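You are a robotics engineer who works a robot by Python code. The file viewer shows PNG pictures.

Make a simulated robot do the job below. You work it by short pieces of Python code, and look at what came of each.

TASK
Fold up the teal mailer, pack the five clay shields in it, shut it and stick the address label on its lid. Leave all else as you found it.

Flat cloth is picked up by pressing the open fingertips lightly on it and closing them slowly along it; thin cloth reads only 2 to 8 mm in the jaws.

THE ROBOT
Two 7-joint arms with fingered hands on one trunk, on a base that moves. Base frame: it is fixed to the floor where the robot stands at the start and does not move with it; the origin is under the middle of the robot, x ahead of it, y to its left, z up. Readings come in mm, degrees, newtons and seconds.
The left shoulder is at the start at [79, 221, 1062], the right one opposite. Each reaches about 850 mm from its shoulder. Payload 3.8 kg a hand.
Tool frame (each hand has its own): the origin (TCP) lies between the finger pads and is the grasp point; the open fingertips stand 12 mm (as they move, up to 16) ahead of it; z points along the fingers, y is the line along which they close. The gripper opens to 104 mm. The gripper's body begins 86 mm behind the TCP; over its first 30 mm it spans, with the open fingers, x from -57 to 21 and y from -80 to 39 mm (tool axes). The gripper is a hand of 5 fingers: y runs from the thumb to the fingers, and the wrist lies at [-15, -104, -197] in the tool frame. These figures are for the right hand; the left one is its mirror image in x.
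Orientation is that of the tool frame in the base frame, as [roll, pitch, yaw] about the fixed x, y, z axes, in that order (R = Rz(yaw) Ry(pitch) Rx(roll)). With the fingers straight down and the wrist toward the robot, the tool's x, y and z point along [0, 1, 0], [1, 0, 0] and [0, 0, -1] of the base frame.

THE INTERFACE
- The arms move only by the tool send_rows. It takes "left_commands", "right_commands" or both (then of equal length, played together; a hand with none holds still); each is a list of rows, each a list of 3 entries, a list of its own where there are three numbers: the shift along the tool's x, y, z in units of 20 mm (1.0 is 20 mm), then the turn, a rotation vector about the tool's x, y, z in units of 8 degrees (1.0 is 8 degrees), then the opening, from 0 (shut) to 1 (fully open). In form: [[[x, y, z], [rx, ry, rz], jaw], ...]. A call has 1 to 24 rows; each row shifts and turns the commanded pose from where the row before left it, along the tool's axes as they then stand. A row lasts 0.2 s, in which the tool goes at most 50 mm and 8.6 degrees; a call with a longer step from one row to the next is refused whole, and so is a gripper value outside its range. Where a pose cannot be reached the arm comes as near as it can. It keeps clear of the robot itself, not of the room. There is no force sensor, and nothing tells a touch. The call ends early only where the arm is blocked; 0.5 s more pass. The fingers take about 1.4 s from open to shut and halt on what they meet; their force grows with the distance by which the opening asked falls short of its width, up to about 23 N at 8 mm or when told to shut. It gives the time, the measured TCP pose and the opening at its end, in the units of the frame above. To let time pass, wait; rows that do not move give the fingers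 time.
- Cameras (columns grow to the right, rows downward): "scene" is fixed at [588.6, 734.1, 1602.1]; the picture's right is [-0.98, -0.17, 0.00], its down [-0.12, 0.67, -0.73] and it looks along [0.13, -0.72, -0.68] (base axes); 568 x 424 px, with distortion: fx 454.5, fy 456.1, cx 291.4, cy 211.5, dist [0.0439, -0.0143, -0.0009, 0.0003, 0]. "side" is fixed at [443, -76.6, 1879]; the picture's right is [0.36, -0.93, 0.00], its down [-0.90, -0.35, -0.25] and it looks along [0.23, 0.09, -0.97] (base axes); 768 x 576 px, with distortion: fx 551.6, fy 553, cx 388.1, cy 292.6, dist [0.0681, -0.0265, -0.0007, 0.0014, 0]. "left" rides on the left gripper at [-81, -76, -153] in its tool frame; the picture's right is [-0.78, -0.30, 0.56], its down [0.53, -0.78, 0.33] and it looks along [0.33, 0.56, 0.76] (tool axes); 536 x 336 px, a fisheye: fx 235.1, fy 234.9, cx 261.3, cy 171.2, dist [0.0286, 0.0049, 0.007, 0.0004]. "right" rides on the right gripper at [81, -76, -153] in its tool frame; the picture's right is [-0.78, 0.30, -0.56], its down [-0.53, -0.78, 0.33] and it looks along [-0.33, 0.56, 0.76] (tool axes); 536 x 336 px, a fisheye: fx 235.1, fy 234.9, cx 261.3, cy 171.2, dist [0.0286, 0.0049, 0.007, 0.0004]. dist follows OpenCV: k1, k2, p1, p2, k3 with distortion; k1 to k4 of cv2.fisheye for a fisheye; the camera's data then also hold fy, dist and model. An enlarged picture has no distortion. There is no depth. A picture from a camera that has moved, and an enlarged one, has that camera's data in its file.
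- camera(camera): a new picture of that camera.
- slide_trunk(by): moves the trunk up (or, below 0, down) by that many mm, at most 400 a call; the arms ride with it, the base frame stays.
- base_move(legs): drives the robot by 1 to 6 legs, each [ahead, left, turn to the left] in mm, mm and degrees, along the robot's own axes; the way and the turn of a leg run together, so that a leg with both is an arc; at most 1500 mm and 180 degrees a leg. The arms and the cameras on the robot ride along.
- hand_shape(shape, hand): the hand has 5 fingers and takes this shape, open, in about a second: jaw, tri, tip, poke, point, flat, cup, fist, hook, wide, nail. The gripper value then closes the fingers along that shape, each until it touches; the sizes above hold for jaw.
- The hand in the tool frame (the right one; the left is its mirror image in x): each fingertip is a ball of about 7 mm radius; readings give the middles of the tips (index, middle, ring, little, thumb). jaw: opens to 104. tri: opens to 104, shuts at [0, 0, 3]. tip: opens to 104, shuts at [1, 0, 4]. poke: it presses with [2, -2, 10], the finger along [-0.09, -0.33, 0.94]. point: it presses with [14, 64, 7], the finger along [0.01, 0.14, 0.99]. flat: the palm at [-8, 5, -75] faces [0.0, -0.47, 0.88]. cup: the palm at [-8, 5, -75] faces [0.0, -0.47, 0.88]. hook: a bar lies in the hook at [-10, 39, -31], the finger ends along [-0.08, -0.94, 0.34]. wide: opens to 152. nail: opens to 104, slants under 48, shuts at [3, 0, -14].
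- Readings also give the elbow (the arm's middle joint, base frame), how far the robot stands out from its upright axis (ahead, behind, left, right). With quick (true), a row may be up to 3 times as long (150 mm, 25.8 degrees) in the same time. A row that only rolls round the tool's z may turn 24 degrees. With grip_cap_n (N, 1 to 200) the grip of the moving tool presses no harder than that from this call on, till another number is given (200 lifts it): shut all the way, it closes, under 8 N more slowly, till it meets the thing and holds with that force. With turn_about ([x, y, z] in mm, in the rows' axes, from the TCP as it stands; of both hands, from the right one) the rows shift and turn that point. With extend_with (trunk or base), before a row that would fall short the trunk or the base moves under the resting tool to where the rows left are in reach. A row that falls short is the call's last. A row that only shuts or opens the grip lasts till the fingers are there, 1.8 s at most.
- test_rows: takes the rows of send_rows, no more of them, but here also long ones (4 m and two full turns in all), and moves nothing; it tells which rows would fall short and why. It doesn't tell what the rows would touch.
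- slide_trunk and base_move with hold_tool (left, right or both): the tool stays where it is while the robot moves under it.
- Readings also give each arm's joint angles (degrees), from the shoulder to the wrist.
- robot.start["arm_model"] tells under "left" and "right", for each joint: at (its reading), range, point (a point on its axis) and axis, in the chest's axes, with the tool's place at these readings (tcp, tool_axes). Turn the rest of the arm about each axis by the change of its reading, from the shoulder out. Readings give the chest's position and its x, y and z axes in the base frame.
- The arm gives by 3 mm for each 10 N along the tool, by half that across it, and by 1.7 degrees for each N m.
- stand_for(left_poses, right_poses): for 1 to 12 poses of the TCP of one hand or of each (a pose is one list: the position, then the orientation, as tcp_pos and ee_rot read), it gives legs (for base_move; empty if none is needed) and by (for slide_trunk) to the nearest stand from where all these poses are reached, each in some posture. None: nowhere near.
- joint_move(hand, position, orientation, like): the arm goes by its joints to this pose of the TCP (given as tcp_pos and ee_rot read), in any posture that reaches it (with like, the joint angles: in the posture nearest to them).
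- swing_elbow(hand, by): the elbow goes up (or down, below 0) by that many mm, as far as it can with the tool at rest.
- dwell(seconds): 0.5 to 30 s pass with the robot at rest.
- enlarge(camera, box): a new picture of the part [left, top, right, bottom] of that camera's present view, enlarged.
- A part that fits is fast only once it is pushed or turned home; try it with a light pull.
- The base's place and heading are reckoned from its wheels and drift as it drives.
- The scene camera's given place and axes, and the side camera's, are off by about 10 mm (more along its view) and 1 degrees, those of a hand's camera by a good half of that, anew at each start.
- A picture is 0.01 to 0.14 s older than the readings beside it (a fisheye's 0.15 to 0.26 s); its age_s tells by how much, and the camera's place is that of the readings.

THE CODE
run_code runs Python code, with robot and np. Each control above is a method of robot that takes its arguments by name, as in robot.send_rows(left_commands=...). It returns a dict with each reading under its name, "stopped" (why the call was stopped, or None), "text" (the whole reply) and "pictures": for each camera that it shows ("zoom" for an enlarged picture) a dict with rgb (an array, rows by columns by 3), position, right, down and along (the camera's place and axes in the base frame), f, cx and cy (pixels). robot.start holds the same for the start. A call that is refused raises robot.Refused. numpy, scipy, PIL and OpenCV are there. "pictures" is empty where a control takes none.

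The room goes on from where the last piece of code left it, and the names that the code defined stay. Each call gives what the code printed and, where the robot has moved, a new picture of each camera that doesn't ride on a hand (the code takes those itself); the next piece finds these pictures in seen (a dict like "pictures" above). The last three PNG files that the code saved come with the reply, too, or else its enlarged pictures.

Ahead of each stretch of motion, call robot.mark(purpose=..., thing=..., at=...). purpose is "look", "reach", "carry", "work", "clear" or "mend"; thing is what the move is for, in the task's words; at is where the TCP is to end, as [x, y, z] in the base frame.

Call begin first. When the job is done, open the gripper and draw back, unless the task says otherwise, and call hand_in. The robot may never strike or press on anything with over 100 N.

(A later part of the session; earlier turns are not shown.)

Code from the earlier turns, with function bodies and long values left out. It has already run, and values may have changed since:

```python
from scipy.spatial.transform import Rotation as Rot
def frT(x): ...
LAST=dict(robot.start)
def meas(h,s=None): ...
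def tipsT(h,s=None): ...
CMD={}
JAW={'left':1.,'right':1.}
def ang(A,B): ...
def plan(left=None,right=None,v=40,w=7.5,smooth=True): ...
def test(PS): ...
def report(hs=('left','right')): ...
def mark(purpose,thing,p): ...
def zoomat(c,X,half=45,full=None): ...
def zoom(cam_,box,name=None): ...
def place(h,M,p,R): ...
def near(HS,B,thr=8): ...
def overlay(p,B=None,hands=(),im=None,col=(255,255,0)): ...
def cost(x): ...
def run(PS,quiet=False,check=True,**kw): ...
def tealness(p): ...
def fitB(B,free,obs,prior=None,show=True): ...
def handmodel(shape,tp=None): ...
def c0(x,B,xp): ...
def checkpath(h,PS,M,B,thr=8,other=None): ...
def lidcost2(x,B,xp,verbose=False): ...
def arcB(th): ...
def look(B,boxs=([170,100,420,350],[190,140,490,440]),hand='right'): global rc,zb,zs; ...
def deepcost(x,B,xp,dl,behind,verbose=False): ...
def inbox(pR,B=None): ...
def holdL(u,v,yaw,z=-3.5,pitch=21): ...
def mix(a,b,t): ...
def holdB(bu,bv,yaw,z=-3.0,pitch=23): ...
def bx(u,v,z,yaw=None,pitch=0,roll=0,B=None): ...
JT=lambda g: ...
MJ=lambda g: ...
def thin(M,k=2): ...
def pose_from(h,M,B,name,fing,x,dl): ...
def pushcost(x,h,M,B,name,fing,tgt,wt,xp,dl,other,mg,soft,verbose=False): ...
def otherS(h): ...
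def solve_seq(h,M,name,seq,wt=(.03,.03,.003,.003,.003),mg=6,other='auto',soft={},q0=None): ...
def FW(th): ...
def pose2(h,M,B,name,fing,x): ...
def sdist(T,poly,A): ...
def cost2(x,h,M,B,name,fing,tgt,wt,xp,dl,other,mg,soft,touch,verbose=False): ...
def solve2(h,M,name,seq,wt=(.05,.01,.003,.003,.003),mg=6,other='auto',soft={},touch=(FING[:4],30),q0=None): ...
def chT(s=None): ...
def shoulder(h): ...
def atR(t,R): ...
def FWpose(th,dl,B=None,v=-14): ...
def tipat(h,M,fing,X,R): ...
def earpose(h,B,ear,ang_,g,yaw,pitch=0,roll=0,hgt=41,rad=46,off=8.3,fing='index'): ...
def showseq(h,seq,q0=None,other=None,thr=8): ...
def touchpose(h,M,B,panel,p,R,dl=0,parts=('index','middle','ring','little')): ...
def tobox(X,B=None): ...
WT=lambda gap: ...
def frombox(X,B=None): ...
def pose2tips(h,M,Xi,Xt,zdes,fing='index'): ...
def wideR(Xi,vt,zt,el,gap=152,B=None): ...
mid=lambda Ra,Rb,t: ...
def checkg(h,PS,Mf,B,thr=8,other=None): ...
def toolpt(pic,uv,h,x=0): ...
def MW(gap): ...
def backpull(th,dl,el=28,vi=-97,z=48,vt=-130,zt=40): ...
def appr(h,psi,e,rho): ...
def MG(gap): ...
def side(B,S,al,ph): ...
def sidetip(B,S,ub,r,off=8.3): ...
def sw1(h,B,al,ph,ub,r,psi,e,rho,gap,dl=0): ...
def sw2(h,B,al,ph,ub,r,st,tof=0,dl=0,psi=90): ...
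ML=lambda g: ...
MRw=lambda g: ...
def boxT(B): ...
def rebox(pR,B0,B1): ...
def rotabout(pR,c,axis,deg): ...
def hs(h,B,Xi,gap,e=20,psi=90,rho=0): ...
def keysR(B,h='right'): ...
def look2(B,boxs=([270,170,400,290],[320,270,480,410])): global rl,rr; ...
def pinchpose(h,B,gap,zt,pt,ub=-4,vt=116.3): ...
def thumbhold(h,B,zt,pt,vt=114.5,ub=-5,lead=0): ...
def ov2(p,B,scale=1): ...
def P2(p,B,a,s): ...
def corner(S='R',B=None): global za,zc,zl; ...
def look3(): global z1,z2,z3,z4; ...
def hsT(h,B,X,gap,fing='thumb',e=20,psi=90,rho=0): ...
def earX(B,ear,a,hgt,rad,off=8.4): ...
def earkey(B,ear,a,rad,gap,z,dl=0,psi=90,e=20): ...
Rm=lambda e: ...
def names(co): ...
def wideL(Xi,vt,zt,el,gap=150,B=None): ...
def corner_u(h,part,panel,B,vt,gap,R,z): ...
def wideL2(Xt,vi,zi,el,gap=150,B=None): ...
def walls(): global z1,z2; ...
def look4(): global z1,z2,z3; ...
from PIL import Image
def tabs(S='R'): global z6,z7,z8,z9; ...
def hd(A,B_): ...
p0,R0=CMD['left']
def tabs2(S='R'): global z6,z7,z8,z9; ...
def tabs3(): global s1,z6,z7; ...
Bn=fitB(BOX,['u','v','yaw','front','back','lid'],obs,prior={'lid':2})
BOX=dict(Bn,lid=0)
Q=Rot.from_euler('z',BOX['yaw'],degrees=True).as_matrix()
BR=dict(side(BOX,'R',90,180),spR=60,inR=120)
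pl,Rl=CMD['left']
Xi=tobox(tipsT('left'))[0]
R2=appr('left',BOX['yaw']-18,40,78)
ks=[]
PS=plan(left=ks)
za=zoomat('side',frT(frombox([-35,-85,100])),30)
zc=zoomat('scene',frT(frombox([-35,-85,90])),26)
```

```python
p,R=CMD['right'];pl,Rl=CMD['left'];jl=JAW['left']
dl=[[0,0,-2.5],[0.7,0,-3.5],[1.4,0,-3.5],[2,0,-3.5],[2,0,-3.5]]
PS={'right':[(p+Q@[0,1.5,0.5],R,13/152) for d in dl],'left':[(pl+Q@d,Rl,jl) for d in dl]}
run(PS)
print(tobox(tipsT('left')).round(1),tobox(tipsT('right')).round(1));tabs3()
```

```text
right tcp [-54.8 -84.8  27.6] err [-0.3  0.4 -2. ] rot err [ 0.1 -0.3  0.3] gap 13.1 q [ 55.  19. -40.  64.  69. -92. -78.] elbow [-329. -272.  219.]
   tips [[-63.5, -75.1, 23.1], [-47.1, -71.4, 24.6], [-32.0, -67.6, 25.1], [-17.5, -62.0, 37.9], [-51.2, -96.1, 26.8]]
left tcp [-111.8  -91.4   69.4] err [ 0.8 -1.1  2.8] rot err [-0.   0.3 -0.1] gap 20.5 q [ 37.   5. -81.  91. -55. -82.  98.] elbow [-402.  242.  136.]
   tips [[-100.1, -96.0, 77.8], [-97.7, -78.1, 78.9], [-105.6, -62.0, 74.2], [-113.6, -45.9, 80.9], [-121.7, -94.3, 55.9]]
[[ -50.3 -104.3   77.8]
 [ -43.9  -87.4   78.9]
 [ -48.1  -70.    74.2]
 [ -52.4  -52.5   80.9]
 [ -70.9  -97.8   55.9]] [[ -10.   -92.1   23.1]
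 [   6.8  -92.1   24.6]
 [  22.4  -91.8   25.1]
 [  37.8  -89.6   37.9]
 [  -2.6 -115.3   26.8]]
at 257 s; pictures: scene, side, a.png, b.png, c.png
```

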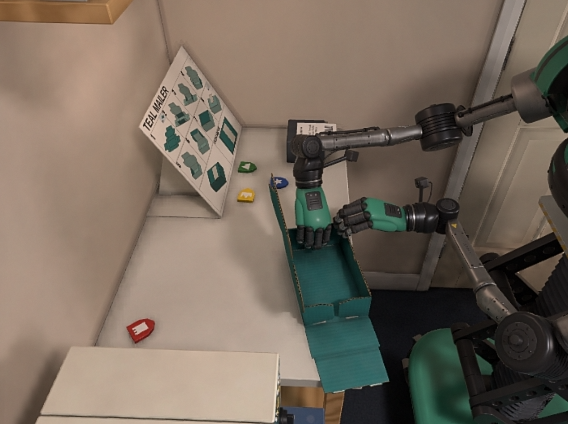

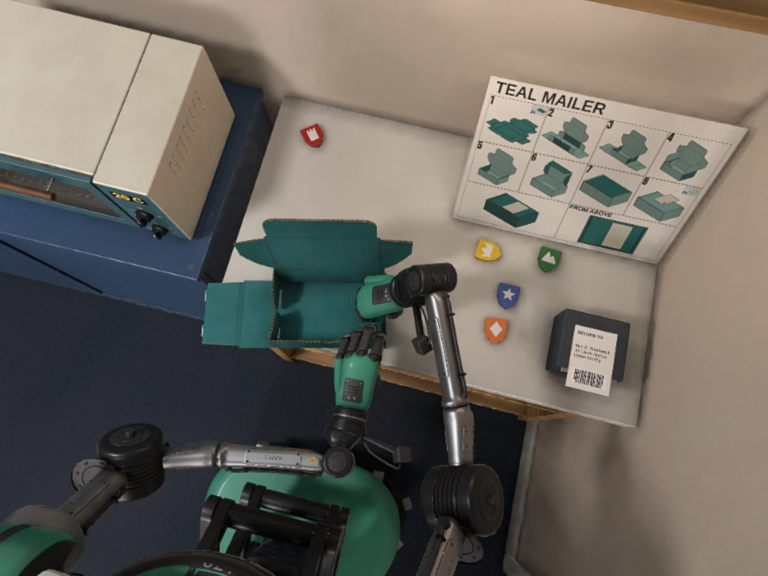

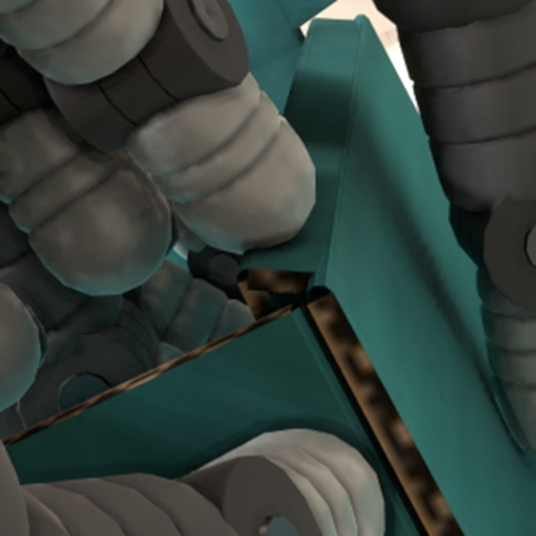

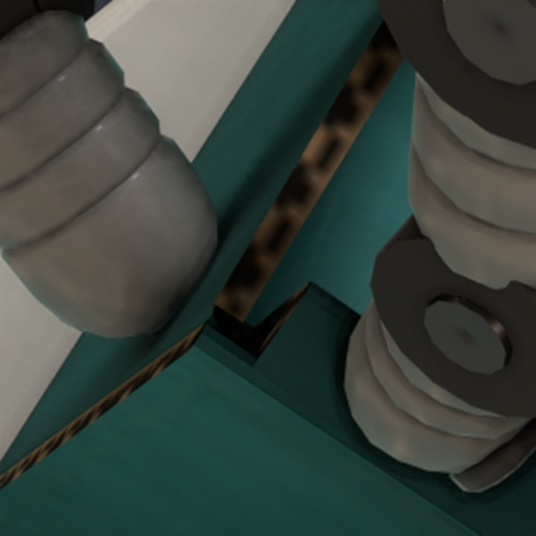

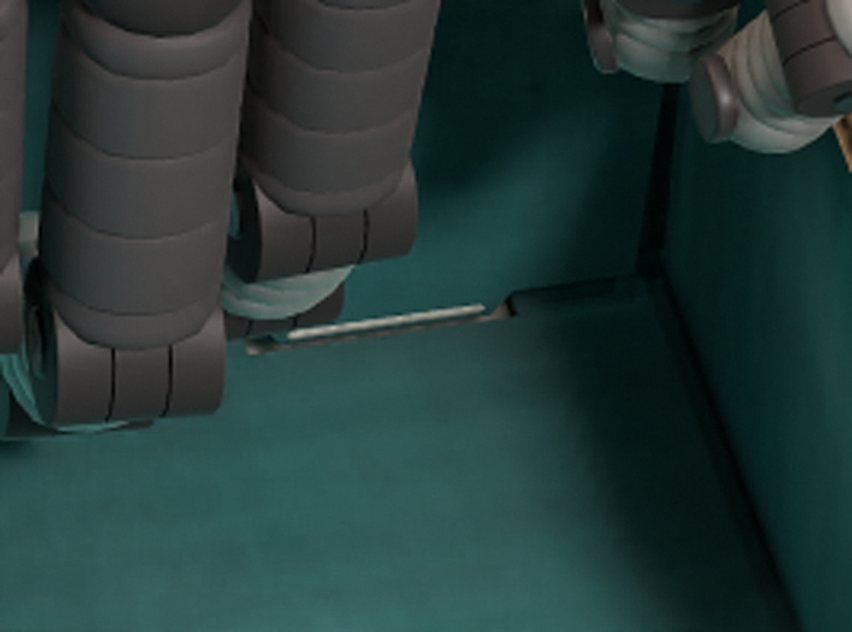

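```python
z1=zoom('side',[235,215,435,365]);Image.fromarray(overlay(z1,dict(BOX,front=90))).save('a.png')
Bold=dict(BOX,u=-73.9,v=9.4,yaw=14.0)
pg,Rg=rebox((p0,R0),Bold,BOX)
for g in (152,144,136):
    HS=place('left',MG(g),pg,Rg);print(g,{k:tobox(HS[k][-1,:3]).round(1).tolist() for k in ('thumb','index','middle','ring','little')},near(HS,dict(BR,front=90),6))
print(Q.T@Rg)
```

```text
152 {'thumb': [[-82.9, 107.3, 48.2]], 'index': [[84.1, 97.0, 54.6]], 'middle': [[84.4, 103.0, 37.8]], 'ring': [[84.9, 112.6, 23.9]], 'little': [[77.8, 135.7, 16.0]]} {'index/back': -3.1, 'index/ebL': -2.5, 'thumb/front': -0.6, 'index/wingL': -0.5, 'thumb/efL': 0.1, 'index/lid': 3.7, 'middle/back': 4.0, 'middle/ebL': 4.6}
144 {'thumb': [[-79.0, 103.8, 46.8]], 'index': [[80.0, 93.6, 53.0]], 'middle': [[80.3, 99.7, 36.3]], 'ring': [[80.9, 109.5, 22.5]], 'little': [[74.7, 132.7, 14.9]]} {'index/back': -7.3, 'index/ebL': -6.6, 'thumb/front': -4.2, 'thumb/efL': -3.4, 'middle/back': -0.2, 'index/wingL': 0.3, 'middle/ebL': 0.4, 'index/lid': 1.6, 'ring/back': 3.7, 'ring/ebL': 4.4}
136 {'thumb': [[-75.1, 100.6, 45.5]], 'index': [[75.8, 90.4, 51.4]], 'middle': [[76.1, 96.6, 35.0]], 'ring': [[76.9, 106.6, 21.2]], 'little': [[71.6, 130.0, 14.0]]} {'index/ebL': -9.0, 'index/back': -8.6, 'thumb/front': -7.9, 'thumb/efL': -7.2, 'middle/back': -3.9, 'middle/ebL': -3.3, 'ring/back': -0.6, 'ring/ebL': 0.0, 'index/lid': 1.5, 'index/wingL': 1.6, 'little/outL': 5.5}
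[[ 0.   1.  -0. ]
 [ 0.4 -0.  -0.9]
 [-0.9  0.  -0.4]]
at 257 s; pictures: a.png
```

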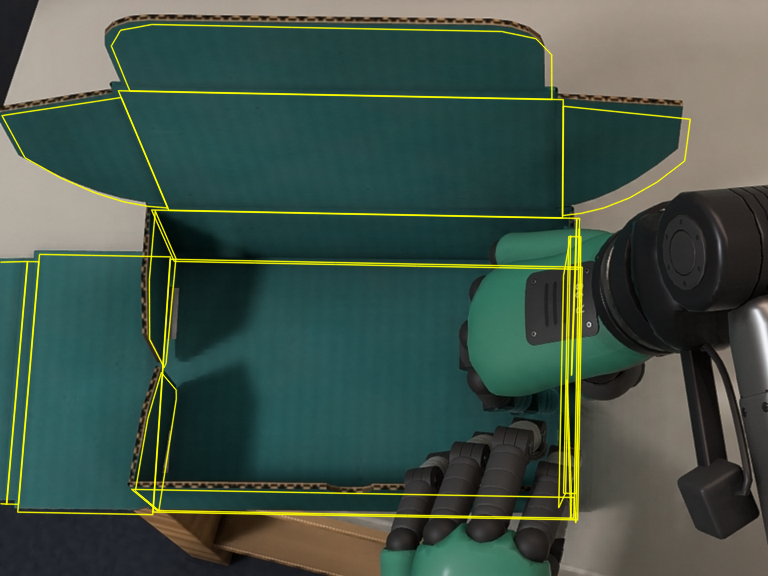

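```python
obs=[(z1,'front',-133.2,106,131,484),(z1,'outL',-68,176.5,14,509),(z1,'outL',68,176.5,35,251),(z1,'tuck',263.5,92.5,119,85),(z1,'lid',263.5,-97.5,557,89),(z1,'tuck',324.5,72,145,17),(z1,'tuck',324.5,-72,495,20),(z1,'back',133.5,106,147,207),(z1,'back',133.5,-106,578,214)]
Bn=fitB(dict(BOX,front=90),['u','v','yaw','front','back','lid'],obs,prior={'lid':2})
BOX=dict(Bn,lid=0);Q=Rot.from_euler('z',BOX['yaw'],degrees=True).as_matrix();BR=dict(side(BOX,'R',90,180),spR=60,inR=120)
for vt,vi,zt,zi,el in ((108,103,47,52,22),(108,100,47,52,22),(106,103,47,52,22),(107,102,45,48,22),(107,102,52,50,25)):
    best=None
    for ut in np.arange(-87,-78,0.5):
        p,R=wideL2([ut,vt,zt],vi,zi,el,152);n=near(place('left',MG(152),p,R),BR,20);m=min(n.values())
        if best is None or m>best[0]: best=(m,ut,p,R,n)
    m,ut,p,R,n=best;print(vt,vi,zt,zi,ut,m,list(n.items())[:5])
    HS=place('left',MG(138),p,R);print('   138',{k:tobox(HS[k][-1,:3]).round(1).tolist()[0] for k in ('thumb','index','middle','ring','little')},near(HS,dict(BR,back=90),3))
```

```text
{'u': -71.9, 'v': 19.4, 'yaw': 13.3, 'front': 91.1, 'back': 84.6, 'lid': -2.1} res [-1.1 -0.   0.7  0.   0.   0.4  2.2 -0.1  0.   0.5  0.3 -0.3  0.1  0.3 -0.4  0.1 -1.9 -0.9]
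108 103 47 52 -83.0 1.0 [('thumb/front', 1.0), ('index/back', 1.3), ('thumb/efL', 1.8), ('index/ebL', 1.9), ('index/wingL', 5.0)]
   138 {'thumb': [-76.0, 102.2, 44.7], 'index': [77.2, 96.9, 49.4], 'middle': [77.1, 102.4, 32.7], 'ring': [77.5, 111.9, 18.5], 'little': [71.1, 134.8, 10.5]} {'thumb/front': -5.4, 'thumb/efL': -4.7, 'index/back': -1.8, 'index/ebL': -1.2, 'middle/back': 1.9, 'little/outL': 2.0, 'middle/ebL': 2.4}
108 100 47 52 -82.0 0.4 [('thumb/front', 0.4), ('index/back', 0.7), ('thumb/efL', 1.1), ('index/ebL', 1.4), ('index/wingL', 3.6)]
   138 {'thumb': [-75.1, 102.1, 44.7], 'index': [77.9, 94.0, 49.4], 'middle': [78.0, 99.6, 32.7], 'ring': [78.5, 109.1, 18.6], 'little': [72.6, 132.1, 10.5]} {'thumb/front': -6.1, 'thumb/efL': -5.5, 'index/back': -1.9, 'index/ebL': -1.2, 'little/outL': 2.6, 'middle/back': 2.6}
106 103 47 52 -84.0 -0.0 [('thumb/front', -0.0), ('index/back', 0.3), ('thumb/efL', 0.7), ('index/ebL', 1.0), ('little/outL', 4.7)]
   138 {'thumb': [-77.0, 100.3, 44.8], 'index': [76.3, 96.8, 49.4], 'middle': [76.2, 102.3, 32.7], 'ring': [76.4, 111.8, 18.5], 'little': [69.8, 134.6, 10.5]} {'thumb/front': -5.9, 'thumb/efL': -5.2, 'index/back': -2.8, 'index/ebL': -2.2, 'middle/back': 0.9, 'middle/ebL': 1.4, 'little/outL': 1.7}
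107 102 45 48 -84.0 0.4 [('index/back', 0.4), ('thumb/front', 0.6), ('index/ebL', 1.1), ('little/outL', 1.2), ('little/table', 1.2)]
   138 {'thumb': [-77.0, 101.2, 42.7], 'index': [76.2, 95.9, 45.5], 'middle': [76.0, 101.4, 28.8], 'ring': [76.1, 110.9, 14.6], 'little': [69.7, 133.8, 6.7]} {'thumb/front': -5.6, 'thumb/efL': -4.8, 'index/back': -2.9, 'index/ebL': -2.3, 'little/outL': -2.1, 'little/table': -0.3, 'middle/back': 0.7, 'middle/ebL': 1.2, 'ring/back': 2.3}
107 102 52 50 -84.0 0.2 [('index/back', 0.2), ('thumb/front', 0.4), ('index/ebL', 0.9), ('thumb/efL', 1.2), ('index/wingL', 4.5)]
   138 {'thumb': [-77.1, 101.3, 49.2], 'index': [76.1, 96.0, 47.4], 'middle': [75.4, 102.4, 31.0], 'ring': [75.2, 112.7, 17.4], 'little': [68.5, 135.9, 10.8]} {'thumb/front': -5.5, 'thumb/efL': -4.8, 'index/back': -2.8, 'index/ebL': -2.2, 'middle/back': 0.2, 'middle/ebL': 0.7, 'little/outL': 1.8, 'ring/back': 2.5}
at 257 s; pictures: none, as the robot has not moved
```

```python
pg,Rg=wideL2([-83,108,50],103,55,23,152)
p,R=CMD['right'];pl,Rl=CMD['left'];jl=JAW['left']
HRt=place('right',MG(10),*meas('right'))
keys=[(pl+Q@[-4,0,6],Rl,34/152,8),(pl+Q@[-22,14,26],Rl,50/152,22),(frombox([-88,-30,112]),mid(Rg,Rl,.80),.45,45),(frombox([-85,70,112]),mid(Rg,Rl,.42),.7,45),(pg+Q@[-42,30,22],mid(Rg,Rl,.08),.95,42),(pg+Q@[-6,20,2],Rg,1.0,32),(pg+Q@[0,9,0],Rg,1.0,14)]
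PSl=plan(left=keys);checkg('left',{'left':PSl['left'][1:]},MRw,BR,10,HRt);test(PSl)
n=len(PSl['left'])
PS={'left':[(pl,Rl,jl)]*3+PSl['left'],'right':[(p+Q@[0,0.3,0],R,5/152)]*(n+3)}
mark('mend','back wall of the mailer',keys[-1][0])
run(PS,grip_cap_n=24)
z1=zoom('side',[235,215,435,365]);Image.fromarray(overlay(z1,BOX)).save('a.png')
z2=zoom('side',[235,255,325,375]);Image.fromarray(z2['rgb']).save('b.png');print(tobox(tipsT('left')).round(1))
```

```text
left 14 rows {'index/back': (5.5, 13), 'index/ebL': (6.2, 13), 'index/wingL': (7.0, 13), 'little/outL': (8.7, 13), 'little/table': (8.8, 13), 'thumb/front': (9.1, 13), 'thumb/efL': (9.8, 13), 'middle/back': (9.9, 13), 'other': (15.4, 0)}
left 15 rows: every row is in reach
left fingertips at the last pose, as now bent (base frame): [[607.0, 194.0, 850.0], [609.0, 203.0, 834.0], [600.0, 210.0, 821.0], [596.0, 226.0, 811.0], [577.0, 188.0, 845.0]]
left tcp [-93.2 117.2  46.5] err [ 1.3 -2.3  2.2] rot err [0.  0.1 0.1] gap 151.8 q [ 29.  57. -57. 105. -20.  -6. 149.] elbow [-474.  478.  224.]
   tips [[-14.4, 145.6, 56.4], [-15.7, 151.7, 40.4], [-18.4, 161.3, 27.1], [-30.2, 183.5, 18.1], [-178.1, 112.0, 53.7]]
right tcp [-55.6 -84.2  29.3] err [-1.1  0.7 -0.3] rot err [0.1 0.  0.1] gap 9.7 q [ 55.  19. -39.  65.  69. -92. -78.] elbow [-327. -273.  219.]
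   tips [[-63.2, -75.2, 23.5], [-48.2, -71.0, 24.9], [-31.1, -68.9, 27.5], [-16.4, -62.1, 40.1], [-52.1, -93.1, 28.2]]
[[ 85.1 109.6  56.4]
 [ 85.2 115.9  40.4]
 [ 84.8 125.8  27.1]
 [ 78.4 150.1  18.1]
 [-82.  114.6  53.7]]
at 262 s; pictures: scene, side, a.png, b.png
```

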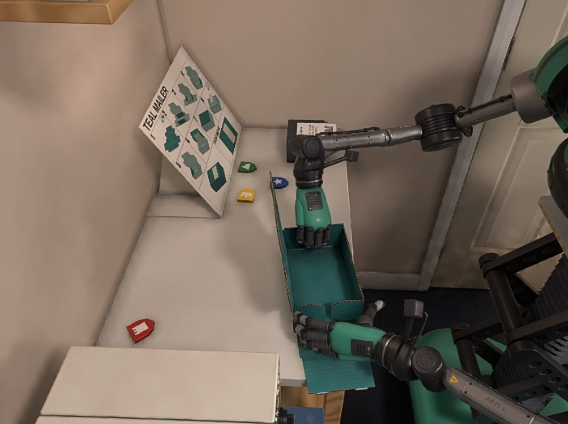

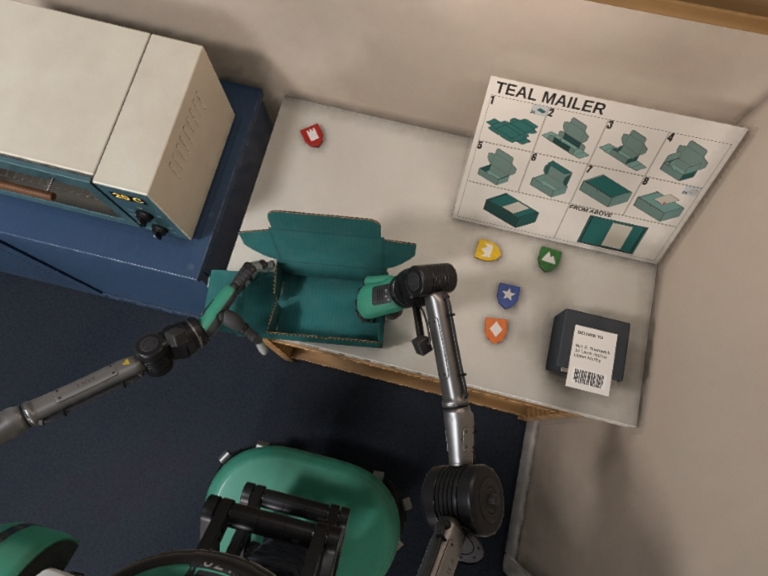

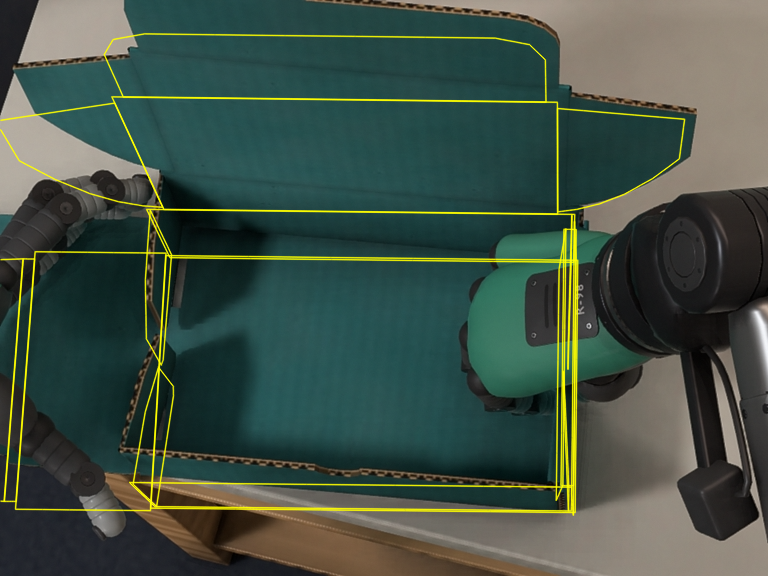

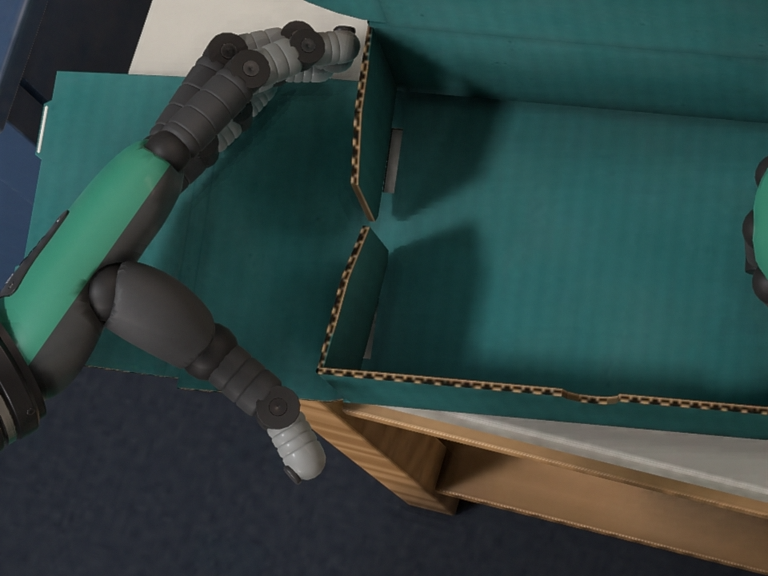

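```python
obs=[(z2,'front',-133.2,106,321,371),(z2,'outL',68,176.5,58,73) if False else (z2,'inL',61,247.5,58,73),(z1,'front',-133.2,-106,557,489),(z1,'tuck',263.5,92.5,137,51),(z1,'lid',263.5,-97.5,570,88),(z1,'tuck',324.5,-72,515,12),(z2,'back',133.5,106,369,22),(z1,'back',133.5,-106,583,211),(z1,'front',-66.7,-106,565,513,-1)]
Bn=fitB(BOX,['u','v','yaw','front','back','lid'],obs,prior={'lid':2})
Image.fromarray(overlay(z1,Bn)).save('a.png');Image.fromarray(overlay(z2,Bn)).save('b.png')
print(tobox(tipsT('left'),Bn).round(1),tobox(tipsT('right'),Bn).round(1))
```

```text
{'u': -63.5, 'v': 21.9, 'yaw': 8.9, 'front': 90.4, 'back': 83.5, 'lid': -0.7} res [-1.2  0.1  0.3  0.2  0.8 -0.1  2.1 -0.4  0.6 -0.4 -1.2  0.7 -0.3  0.8  0.6 -0.7 -3.3 -0.1]
[[ 67.6 114.7  56.4]
 [ 67.2 120.9  40.4]
 [ 66.1 130.8  27.1]
 [ 57.8 154.6  18.1]
 [-99.3 106.7  53.7]] [[ -14.6  -96.    23.5]
 [   0.9  -94.1   24.9]
 [  18.1  -94.7   27.5]
 [  33.7  -90.3   40.1]
 [  -6.4 -115.4   28.2]]
at 262 s; pictures: a.png, b.png
```

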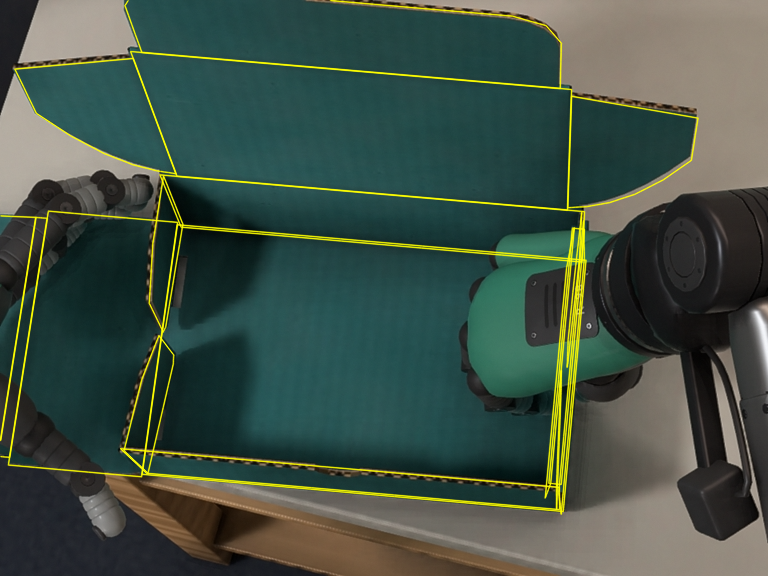

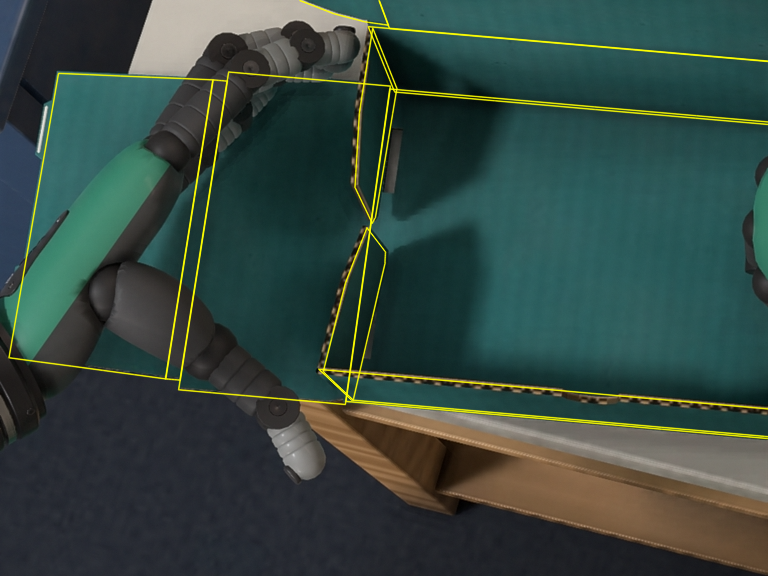

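```python
BOX=dict(Bn,lid=0);Q=Rot.from_euler('z',BOX['yaw'],degrees=True).as_matrix();BR=dict(side(BOX,'R',90,180),spR=60,inR=120)
pg,Rg=wideL2([-83,108,50],103,55,23,152);pg=pg+[-0.8,1.5,-1.2]
p,R=CMD['right'];pl,Rl=CMD['left']
keys=[(pl+Q@[8,3,0],mid(Rl,Rg,.5),1.0,10),(pg+Q@[0,10,0],Rg,1.0,10),(pg,Rg,1.0,7),(pg+Q@[-1,1.5,0],Rg,138/152,1.0),(pg+Q@[-1.5,2.5,0],Rg,128/152,.6)]
PSl=plan(left=keys);checkg('left',{'left':PSl['left'][:5]},MRw,BR,6);test(PSl)
js=[j for _,_,j in PSl['left']];print(np.round(np.array(js)*152))
PS={'left':PSl['left'],'right':[(p,R,5/152 if j>0.985 else 12/152) for j in js]}
run(PS,grip_cap_n=24)
print(tobox(tipsT('left')).round(1));tabs()
```

```text
left 5 rows {'index/back': (-5.5, 4), 'index/ebL': (-4.8, 4), 'middle/back': (-1.1, 4), 'thumb/front': (-1.0, 4), 'middle/ebL': (-0.5, 4), 'thumb/efL': (-0.3, 4), 'index/wingL': (4.0, 3), 'little/outL': (4.7, 4), 'ring/back': (5.6, 4)}
left 8 rows: every row is in reach
left fingertips at the last pose, as now bent (base frame): [[685.0, 228.0, 855.0], [683.0, 234.0, 839.0], [680.0, 244.0, 825.0], [667.0, 265.0, 817.0], [523.0, 188.0, 851.0]]
[152. 152. 152. 149. 142. 135. 130. 128.]
left tcp [-78.7 118.   45.1] err [ 0.9 -0.4  2. ] rot err [-0.   0.   0.1] gap 118.1 q [ 36.  56. -63.  99. -18.   1. 149.] elbow [-453.  472.  234.]
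   tips [[-19.4, 123.9, 49.4], [-18.1, 131.2, 34.8], [-17.6, 138.9, 21.3], [-23.6, 162.9, 13.5], [-127.6, 109.5, 45.5]]
right tcp [-55.7 -84.5  29.6] err [-1.2  0.4 -0. ] rot err [ 0.  -0.1  0.2] gap 11.3 q [ 55.  19. -40.  65.  69. -92. -78.] elbow [-333. -272.  214.]
   tips [[-64.8, -74.1, 24.1], [-49.1, -69.5, 24.5], [-31.4, -66.8, 26.8], [-17.3, -60.0, 40.6], [-51.2, -95.0, 29.3]]
[[ 59.3  94.   49.4]
 [ 61.8 101.   34.8]
 [ 63.4 108.6  21.3]
 [ 61.2 133.2  13.5]
 [-49.8  96.5  45.5]]
at 265 s; pictures: scene, side, a.png, b.png, c.png
```

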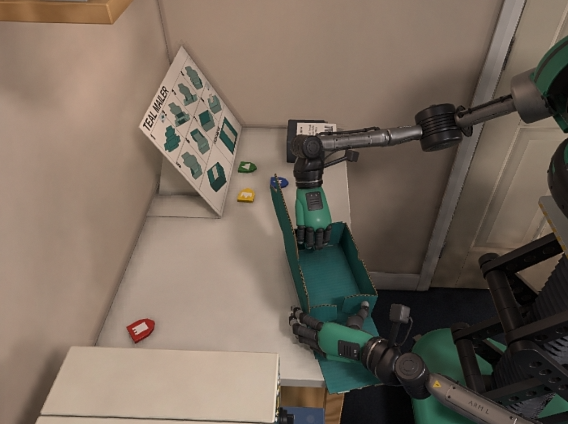

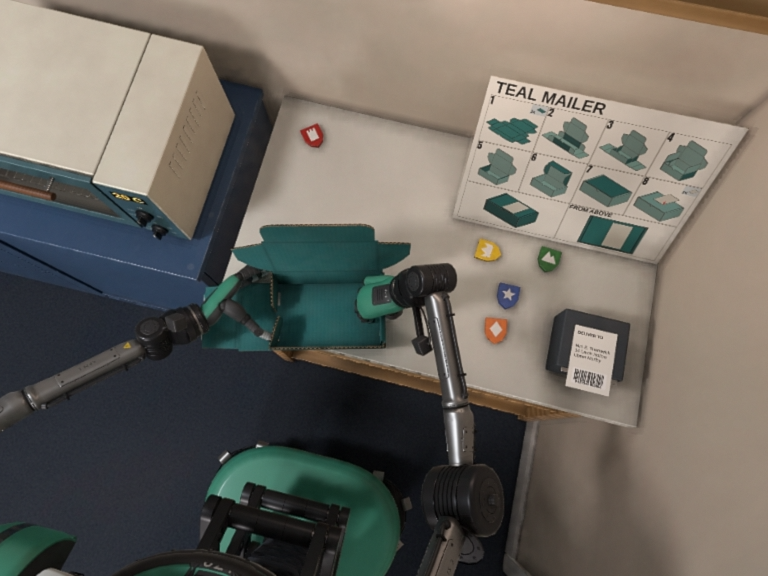

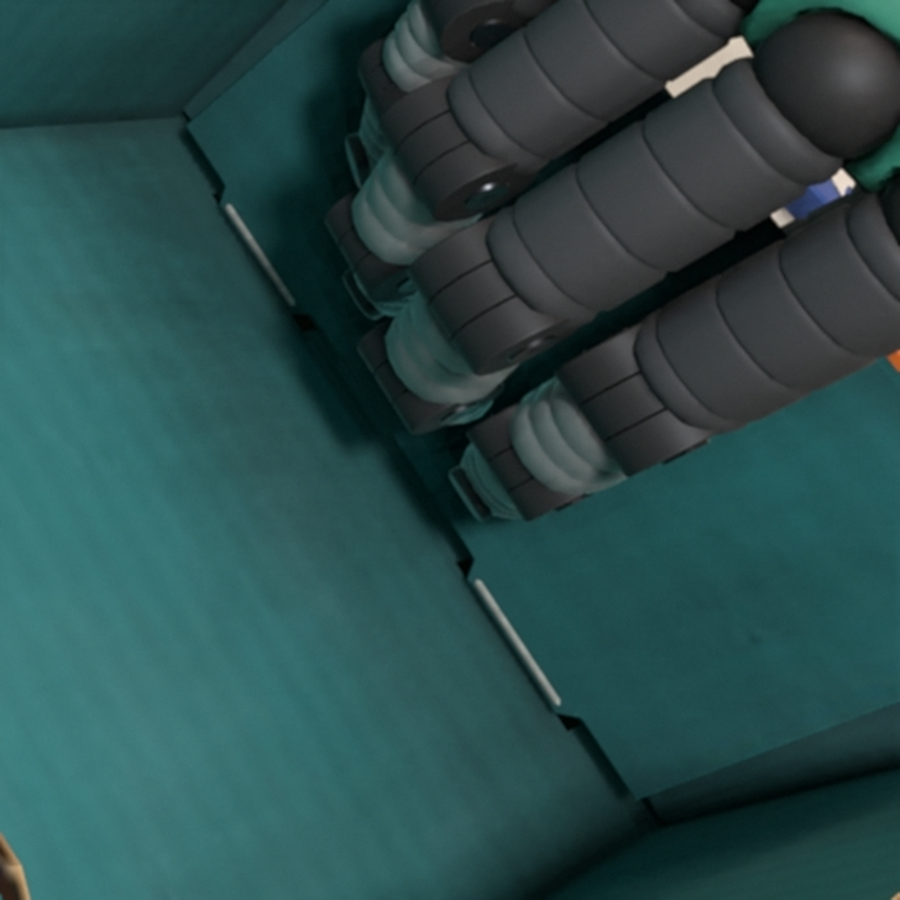

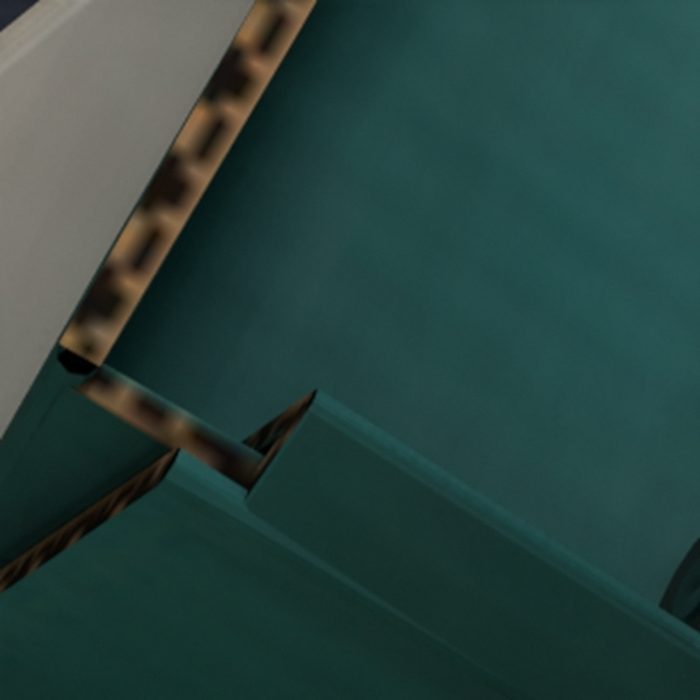

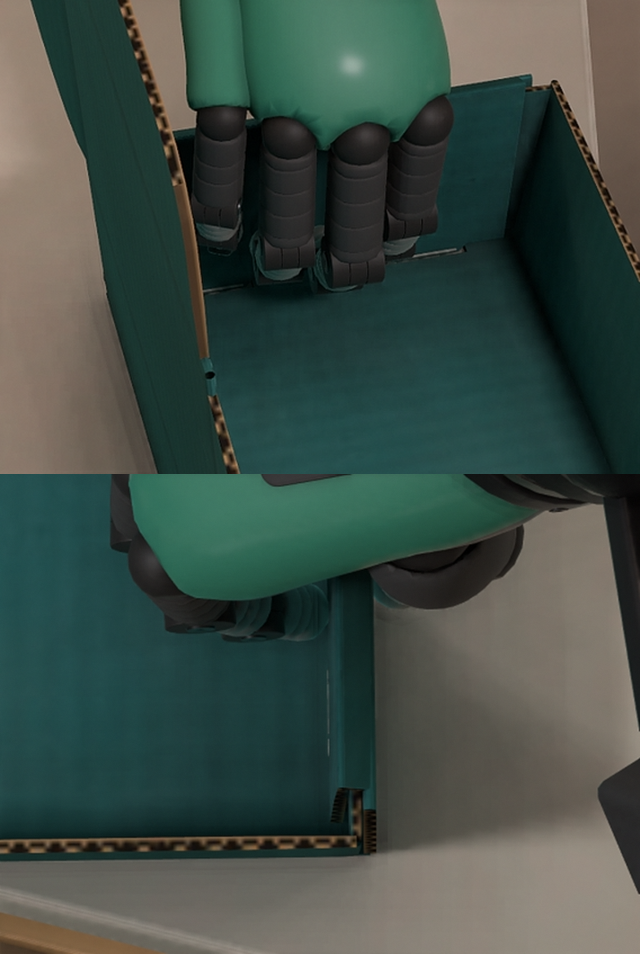

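```python
z1=zoom('side',[235,215,435,365]);z2=zoom('side',[235,255,325,375]);z3=zoom('scene',[285,270,400,345])
Image.fromarray(overlay(z1,BOX)).save('a.png');Image.fromarray(z2['rgb']).save('b.png');Image.fromarray(z3['rgb']).resize((1136,848),Image.LANCZOS).save('c.png');print(LAST['left_fingertips'])
```

```text
[[-5.3, 59.5, 0.4], [10.9, 62.0, -0.4], [26.3, 63.6, -2.1], [43.1, 61.1, -21.7], [-0.7, -49.6, 1.4]]
at 265 s; pictures: a.png, b.png, c.png
```

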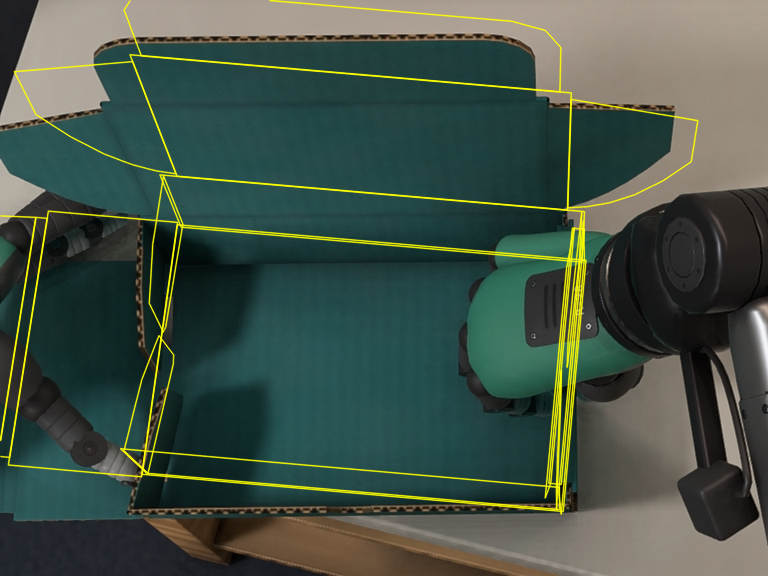

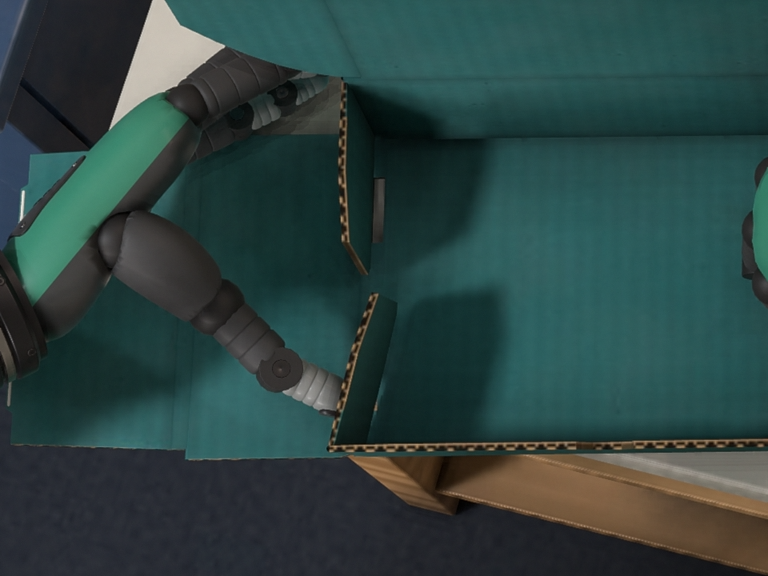

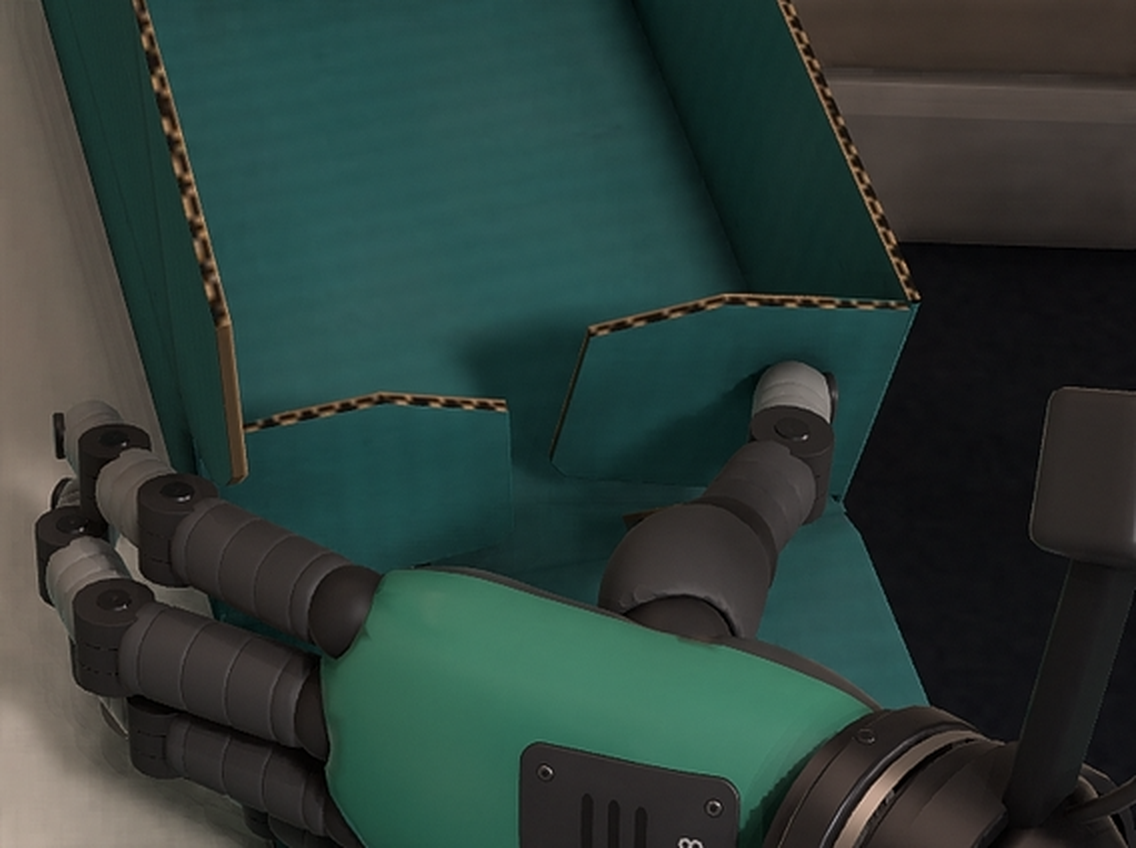

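```python
obs=[(z2,'front',-133.2,106,331,448),(z2,'inL',61,247.5,31,155),(z2,'inL',-61,247.5,11,445),(z1,'front',-133.2,-106,567,510),(z1,'tuck',263.5,92.5,108,102),(z1,'lid',263.5,-97.5,548,101),(z1,'tuck',324.5,-72,485,38),(z1,'tuck',324.5,72,132,39),(z2,'back',133.5,106,344,80),(z1,'back',133.5,-106,566,213)]
Bn=fitB(dict(BOX,yaw=14,u=-74,v=19),['u','v','yaw','front','back','lid'],obs,prior={'lid':2})
BOX=dict(Bn,lid=0,efL=100);Q=Rot.from_euler('z',BOX['yaw'],degrees=True).as_matrix();BR=dict(side(BOX,'R',90,180),spR=60,inR=120)
Image.fromarray(overlay(z2,BOX)).save('b.png')
print(tobox(tipsT('left')).round(1),tobox(tipsT('right')).round(1))
for vt,vi,zt,zi,el in ((105,104,46,52,20),(103,104,46,52,20),(104,102,42,52,20)):
    best=None
    for ut in np.arange(-89,-78,0.5):
        p,R=wideL2([ut,vt,zt],vi,zi,el,152);n=near(place('left',MG(152),p,R),BR,20);m=min(n.values())
        if best is None or m>best[0]: best=(m,ut,p,R,n)
    m,ut,p,R,n=best;print(vt,vi,zt,zi,ut,m,list(n.items())[:6])
    for g in (144,140,136):
        HS=place('left',MG(g),p+Q@[0,2,0],R);print('  ',g,{k:tobox(HS[k][-1,:3]).round(1).tolist()[0] for k in ('thumb','index','middle')},near(HS,dict(BR,back=90,front=90,efL=92),3))
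```

```text
{'u': -75.3, 'v': 20.9, 'yaw': 14.4, 'front': 83.5, 'back': 84.4, 'lid': -0.1} res [-2.3  0.6 -0.1 -0.  -0.6 -0.   1.1 -0.6  2.4  0.6 -0.1 -0.1 -0.1 -0.3  0.8  0.1 -1.2 -0.4  0.3  0.2]
[[ 79.8  85.7  49.4]
 [ 82.9  92.5  34.8]
 [ 85.3  99.9  21.3]
 [ 85.5 124.6  13.5]
 [-28.6  98.8  45.5]] [[ -13.5  -94.7   24.1]
 [   2.8  -94.1   24.5]
 [  20.6  -96.    26.8]
 [  36.   -92.9   40.6]
 [  -5.6 -118.3   29.3]]
105 104 46 52 -87.5 -2.0 [('thumb/front', -2.0), ('index/back', -2.0), ('index/ebL', -1.4), ('thumb/efL', -1.3), ('middle/back', 1.8), ('little/outL', 2.3)]
   144 {'thumb': [-83.4, 103.6, 44.8], 'index': [75.8, 102.2, 50.6], 'middle': [75.8, 107.1, 33.6]} {'index/back': -1.6, 'thumb/front': -1.0, 'index/ebL': -0.9, 'thumb/efL': -0.3, 'middle/back': 0.9, 'little/outL': 0.9, 'middle/ebL': 1.4, 'little/table': 2.9}
   140 {'thumb': [-81.4, 102.0, 44.3], 'index': [73.9, 100.5, 50.0], 'middle': [73.8, 105.4, 33.0]} {'index/back': -3.9, 'index/ebL': -3.2, 'thumb/front': -2.8, 'thumb/efL': -2.1, 'middle/back': -1.2, 'middle/ebL': -0.7, 'little/outL': 0.5, 'little/table': 2.5, 'ring/back': 2.8}
   136 {'thumb': [-79.4, 100.5, 43.7], 'index': [71.9, 98.8, 49.3], 'middle': [71.8, 103.8, 32.5]} {'index/back': -6.0, 'index/ebL': -5.4, 'thumb/front': -4.4, 'thumb/efL': -3.7, 'middle/back': -3.3, 'middle/ebL': -2.7, 'little/outL': 0.2, 'ring/back': 0.4, 'ring/ebL': 1.1, 'little/table': 2.2}
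103 104 46 52 -88.5 -3.2 [('thumb/front', -3.2), ('index/back', -3.1), ('index/ebL', -2.4), ('thumb/efL', -2.4), ('middle/back', 0.8), ('middle/ebL', 1.4)]
   144 {'thumb': [-84.4, 101.7, 44.8], 'index': [74.9, 102.2, 50.6], 'middle': [74.8, 107.1, 33.6]} {'index/back': -2.5, 'index/ebL': -1.8, 'thumb/front': -1.8, 'thumb/efL': -1.1, 'middle/back': -0.1, 'middle/ebL': 0.4, 'little/outL': 0.9, 'little/table': 2.9}
   140 {'thumb': [-82.3, 100.1, 44.3], 'index': [72.9, 100.4, 50.0], 'middle': [72.8, 105.3, 33.0]} {'index/back': -4.9, 'index/ebL': -4.2, 'thumb/front': -3.4, 'thumb/efL': -2.7, 'middle/back': -2.2, 'middle/ebL': -1.7, 'little/outL': 0.5, 'ring/back': 2.0, 'little/table': 2.5, 'ring/ebL': 2.7}
   136 {'thumb': [-80.3, 98.6, 43.7], 'index': [71.0, 98.7, 49.3], 'middle': [70.8, 103.7, 32.5]} {'index/back': -7.0, 'index/ebL': -6.4, 'thumb/front': -5.2, 'thumb/efL': -4.5, 'middle/back': -4.3, 'middle/ebL': -3.7, 'ring/back': -0.4, 'little/outL': 0.1, 'ring/ebL': 0.3, 'little/table': 2.1}
104 102 42 52 -87.0 -3.1 [('index/back', -3.1), ('thumb/front', -3.1), ('index/ebL', -2.4), ('thumb/efL', -2.3), ('middle/back', 2.2), ('little/outL', 2.5)]
   144 {'thumb': [-82.9, 102.6, 40.9], 'index': [76.2, 100.3, 50.5], 'middle': [76.5, 105.1, 33.5]} {'thumb/front': -2.2, 'index/back': -2.0, 'thumb/efL': -1.5, 'index/ebL': -1.4, 'little/outL': 0.9, 'middle/back': 1.5, 'middle/ebL': 2.1, 'little/table': 2.7}
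   140 {'thumb': [-80.9, 101.0, 40.4], 'index': [74.2, 98.5, 49.8], 'middle': [74.6, 103.4, 32.9]} {'index/back': -4.1, 'thumb/front': -4.0, 'index/ebL': -3.4, 'thumb/efL': -3.2, 'middle/back': -0.8, 'middle/ebL': -0.2, 'little/outL': 0.2, 'little/table': 2.2, 'ring/back': 2.3, 'ring/ebL': 3.0}
   136 {'thumb': [-78.8, 99.5, 39.9], 'index': [72.2, 96.8, 49.1], 'middle': [72.6, 101.8, 32.3]} {'index/back': -6.3, 'thumb/front': -5.6, 'index/ebL': -5.6, 'thumb/efL': -4.9, 'middle/back': -2.7, 'middle/ebL': -2.2, 'ring/back': -0.2, 'little/outL': -0.2, 'ring/ebL': 0.5, 'little/table': 1.8}
at 265 s; pictures: b.png
```

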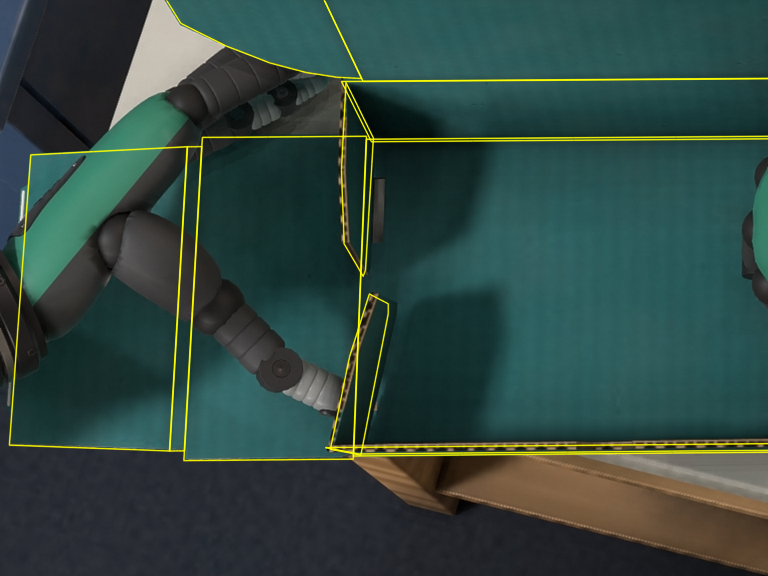

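```python
pg,Rg=wideL2([-88,104.5,48],103.5,54,21,152);pg=pg+[-0.8,0.5,-1.5]
pl,Rl=CMD['left'];print(tobox(pl),tobox(pg),ang(Rl,Rg))
keys=[(pl+Q@[-6,9,0],mid(Rl,Rg,.3),140/152,9),(pl+Q@[-14,15,0],mid(Rl,Rg,.7),1.0,9),(pg+Q@[0.5,11,0],Rg,1.0,10),(pg+Q@[0,2.5,0],Rg,1.0,6)]
PS=plan(left=keys)
for p_,R_,j in PS['left']:
    HS=place('left',MRw(j),p_,R_);print(round(j*152),tobox(HS['thumb'][-1,:3]).round(1),tobox(HS['index'][-1,:3]).round(1),near(HS,BR,2.5))
test(PS)
```

```text
[[20.2 95.4 43.1]] [[-4.3 92.6 41.7]] 7.199704238814046
134 [[-56.6 113.2  45.7]] [[91.5 95.9 50.5]] {'thumb/efL': 1.7}
144 [[-67.8 121.4  47. ]] [[ 91.  109.   52.3]] {}
152 [[-79.8 125.3  47.9]] [[ 87.4 119.3  53.8]] {}
152 [[-88.1 116.2  46.5]] [[ 79.2 115.2  52.5]] {}
152 [[-89.1 110.2  46.5]] [[ 78.2 109.2  52.5]] {'index/back': -1.1, 'index/ebL': -0.4}
152 [[-88.6 107.7  46.5]] [[ 78.7 106.7  52.5]] {'index/back': -2.0, 'index/ebL': -1.2, 'thumb/front': 0.8, 'thumb/efL': 1.5, 'middle/back': 2.0}
left 6 rows: every row is in reach
left fingertips at the last pose, as now bent (base frame): [[649.0, 215.0, 850.0], [648.0, 220.0, 834.0], [645.0, 229.0, 820.0], [631.0, 247.0, 813.0], [516.0, 164.0, 845.0]]
at 265 s; pictures: scene, side
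```

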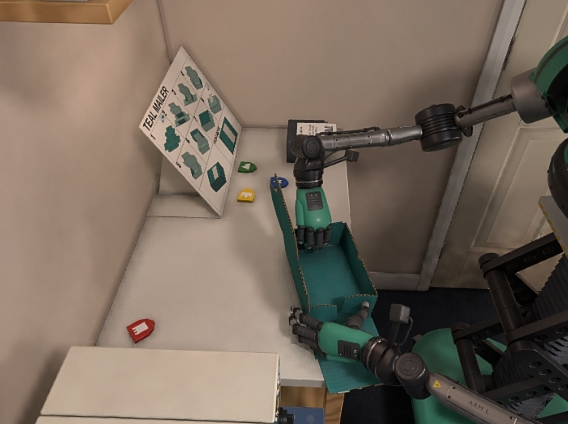

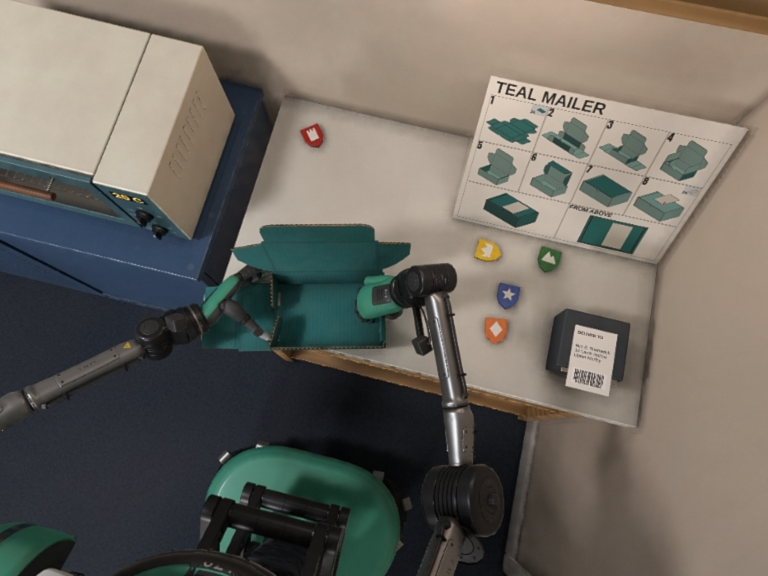

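```python
PS['left']=[(p_+Q@[1.5,0,0],R_,j) for p_,R_,j in PS['left'][:4]]
run(PS)
z2=zoom('side',[235,255,325,375]);Image.fromarray(overlay(z2,BOX)).save('b.png');print(tobox(tipsT('left')).round(1))
```

```text
left tcp [-101.1  122.    44.6] err [2.2 1.3 2.9] rot err [ 0.1 -0.   0. ] gap 151.1 q [ 18.  54. -47. 106. -21.  -6. 145.] elbow [-501.  464.  202.]
   tips [[-24.1, 153.8, 56.2], [-25.2, 158.9, 39.2], [-26.8, 169.0, 24.1], [-39.0, 192.6, 15.4], [-185.3, 113.7, 50.2]]
[[ 82.8 115.8  56.2]
 [ 82.9 121.1  39.2]
 [ 83.9 131.2  24.1]
 [ 78.  157.1  15.4]
 [-83.4 117.3  50.2]]
at 267 s; pictures: scene, side, b.png
```

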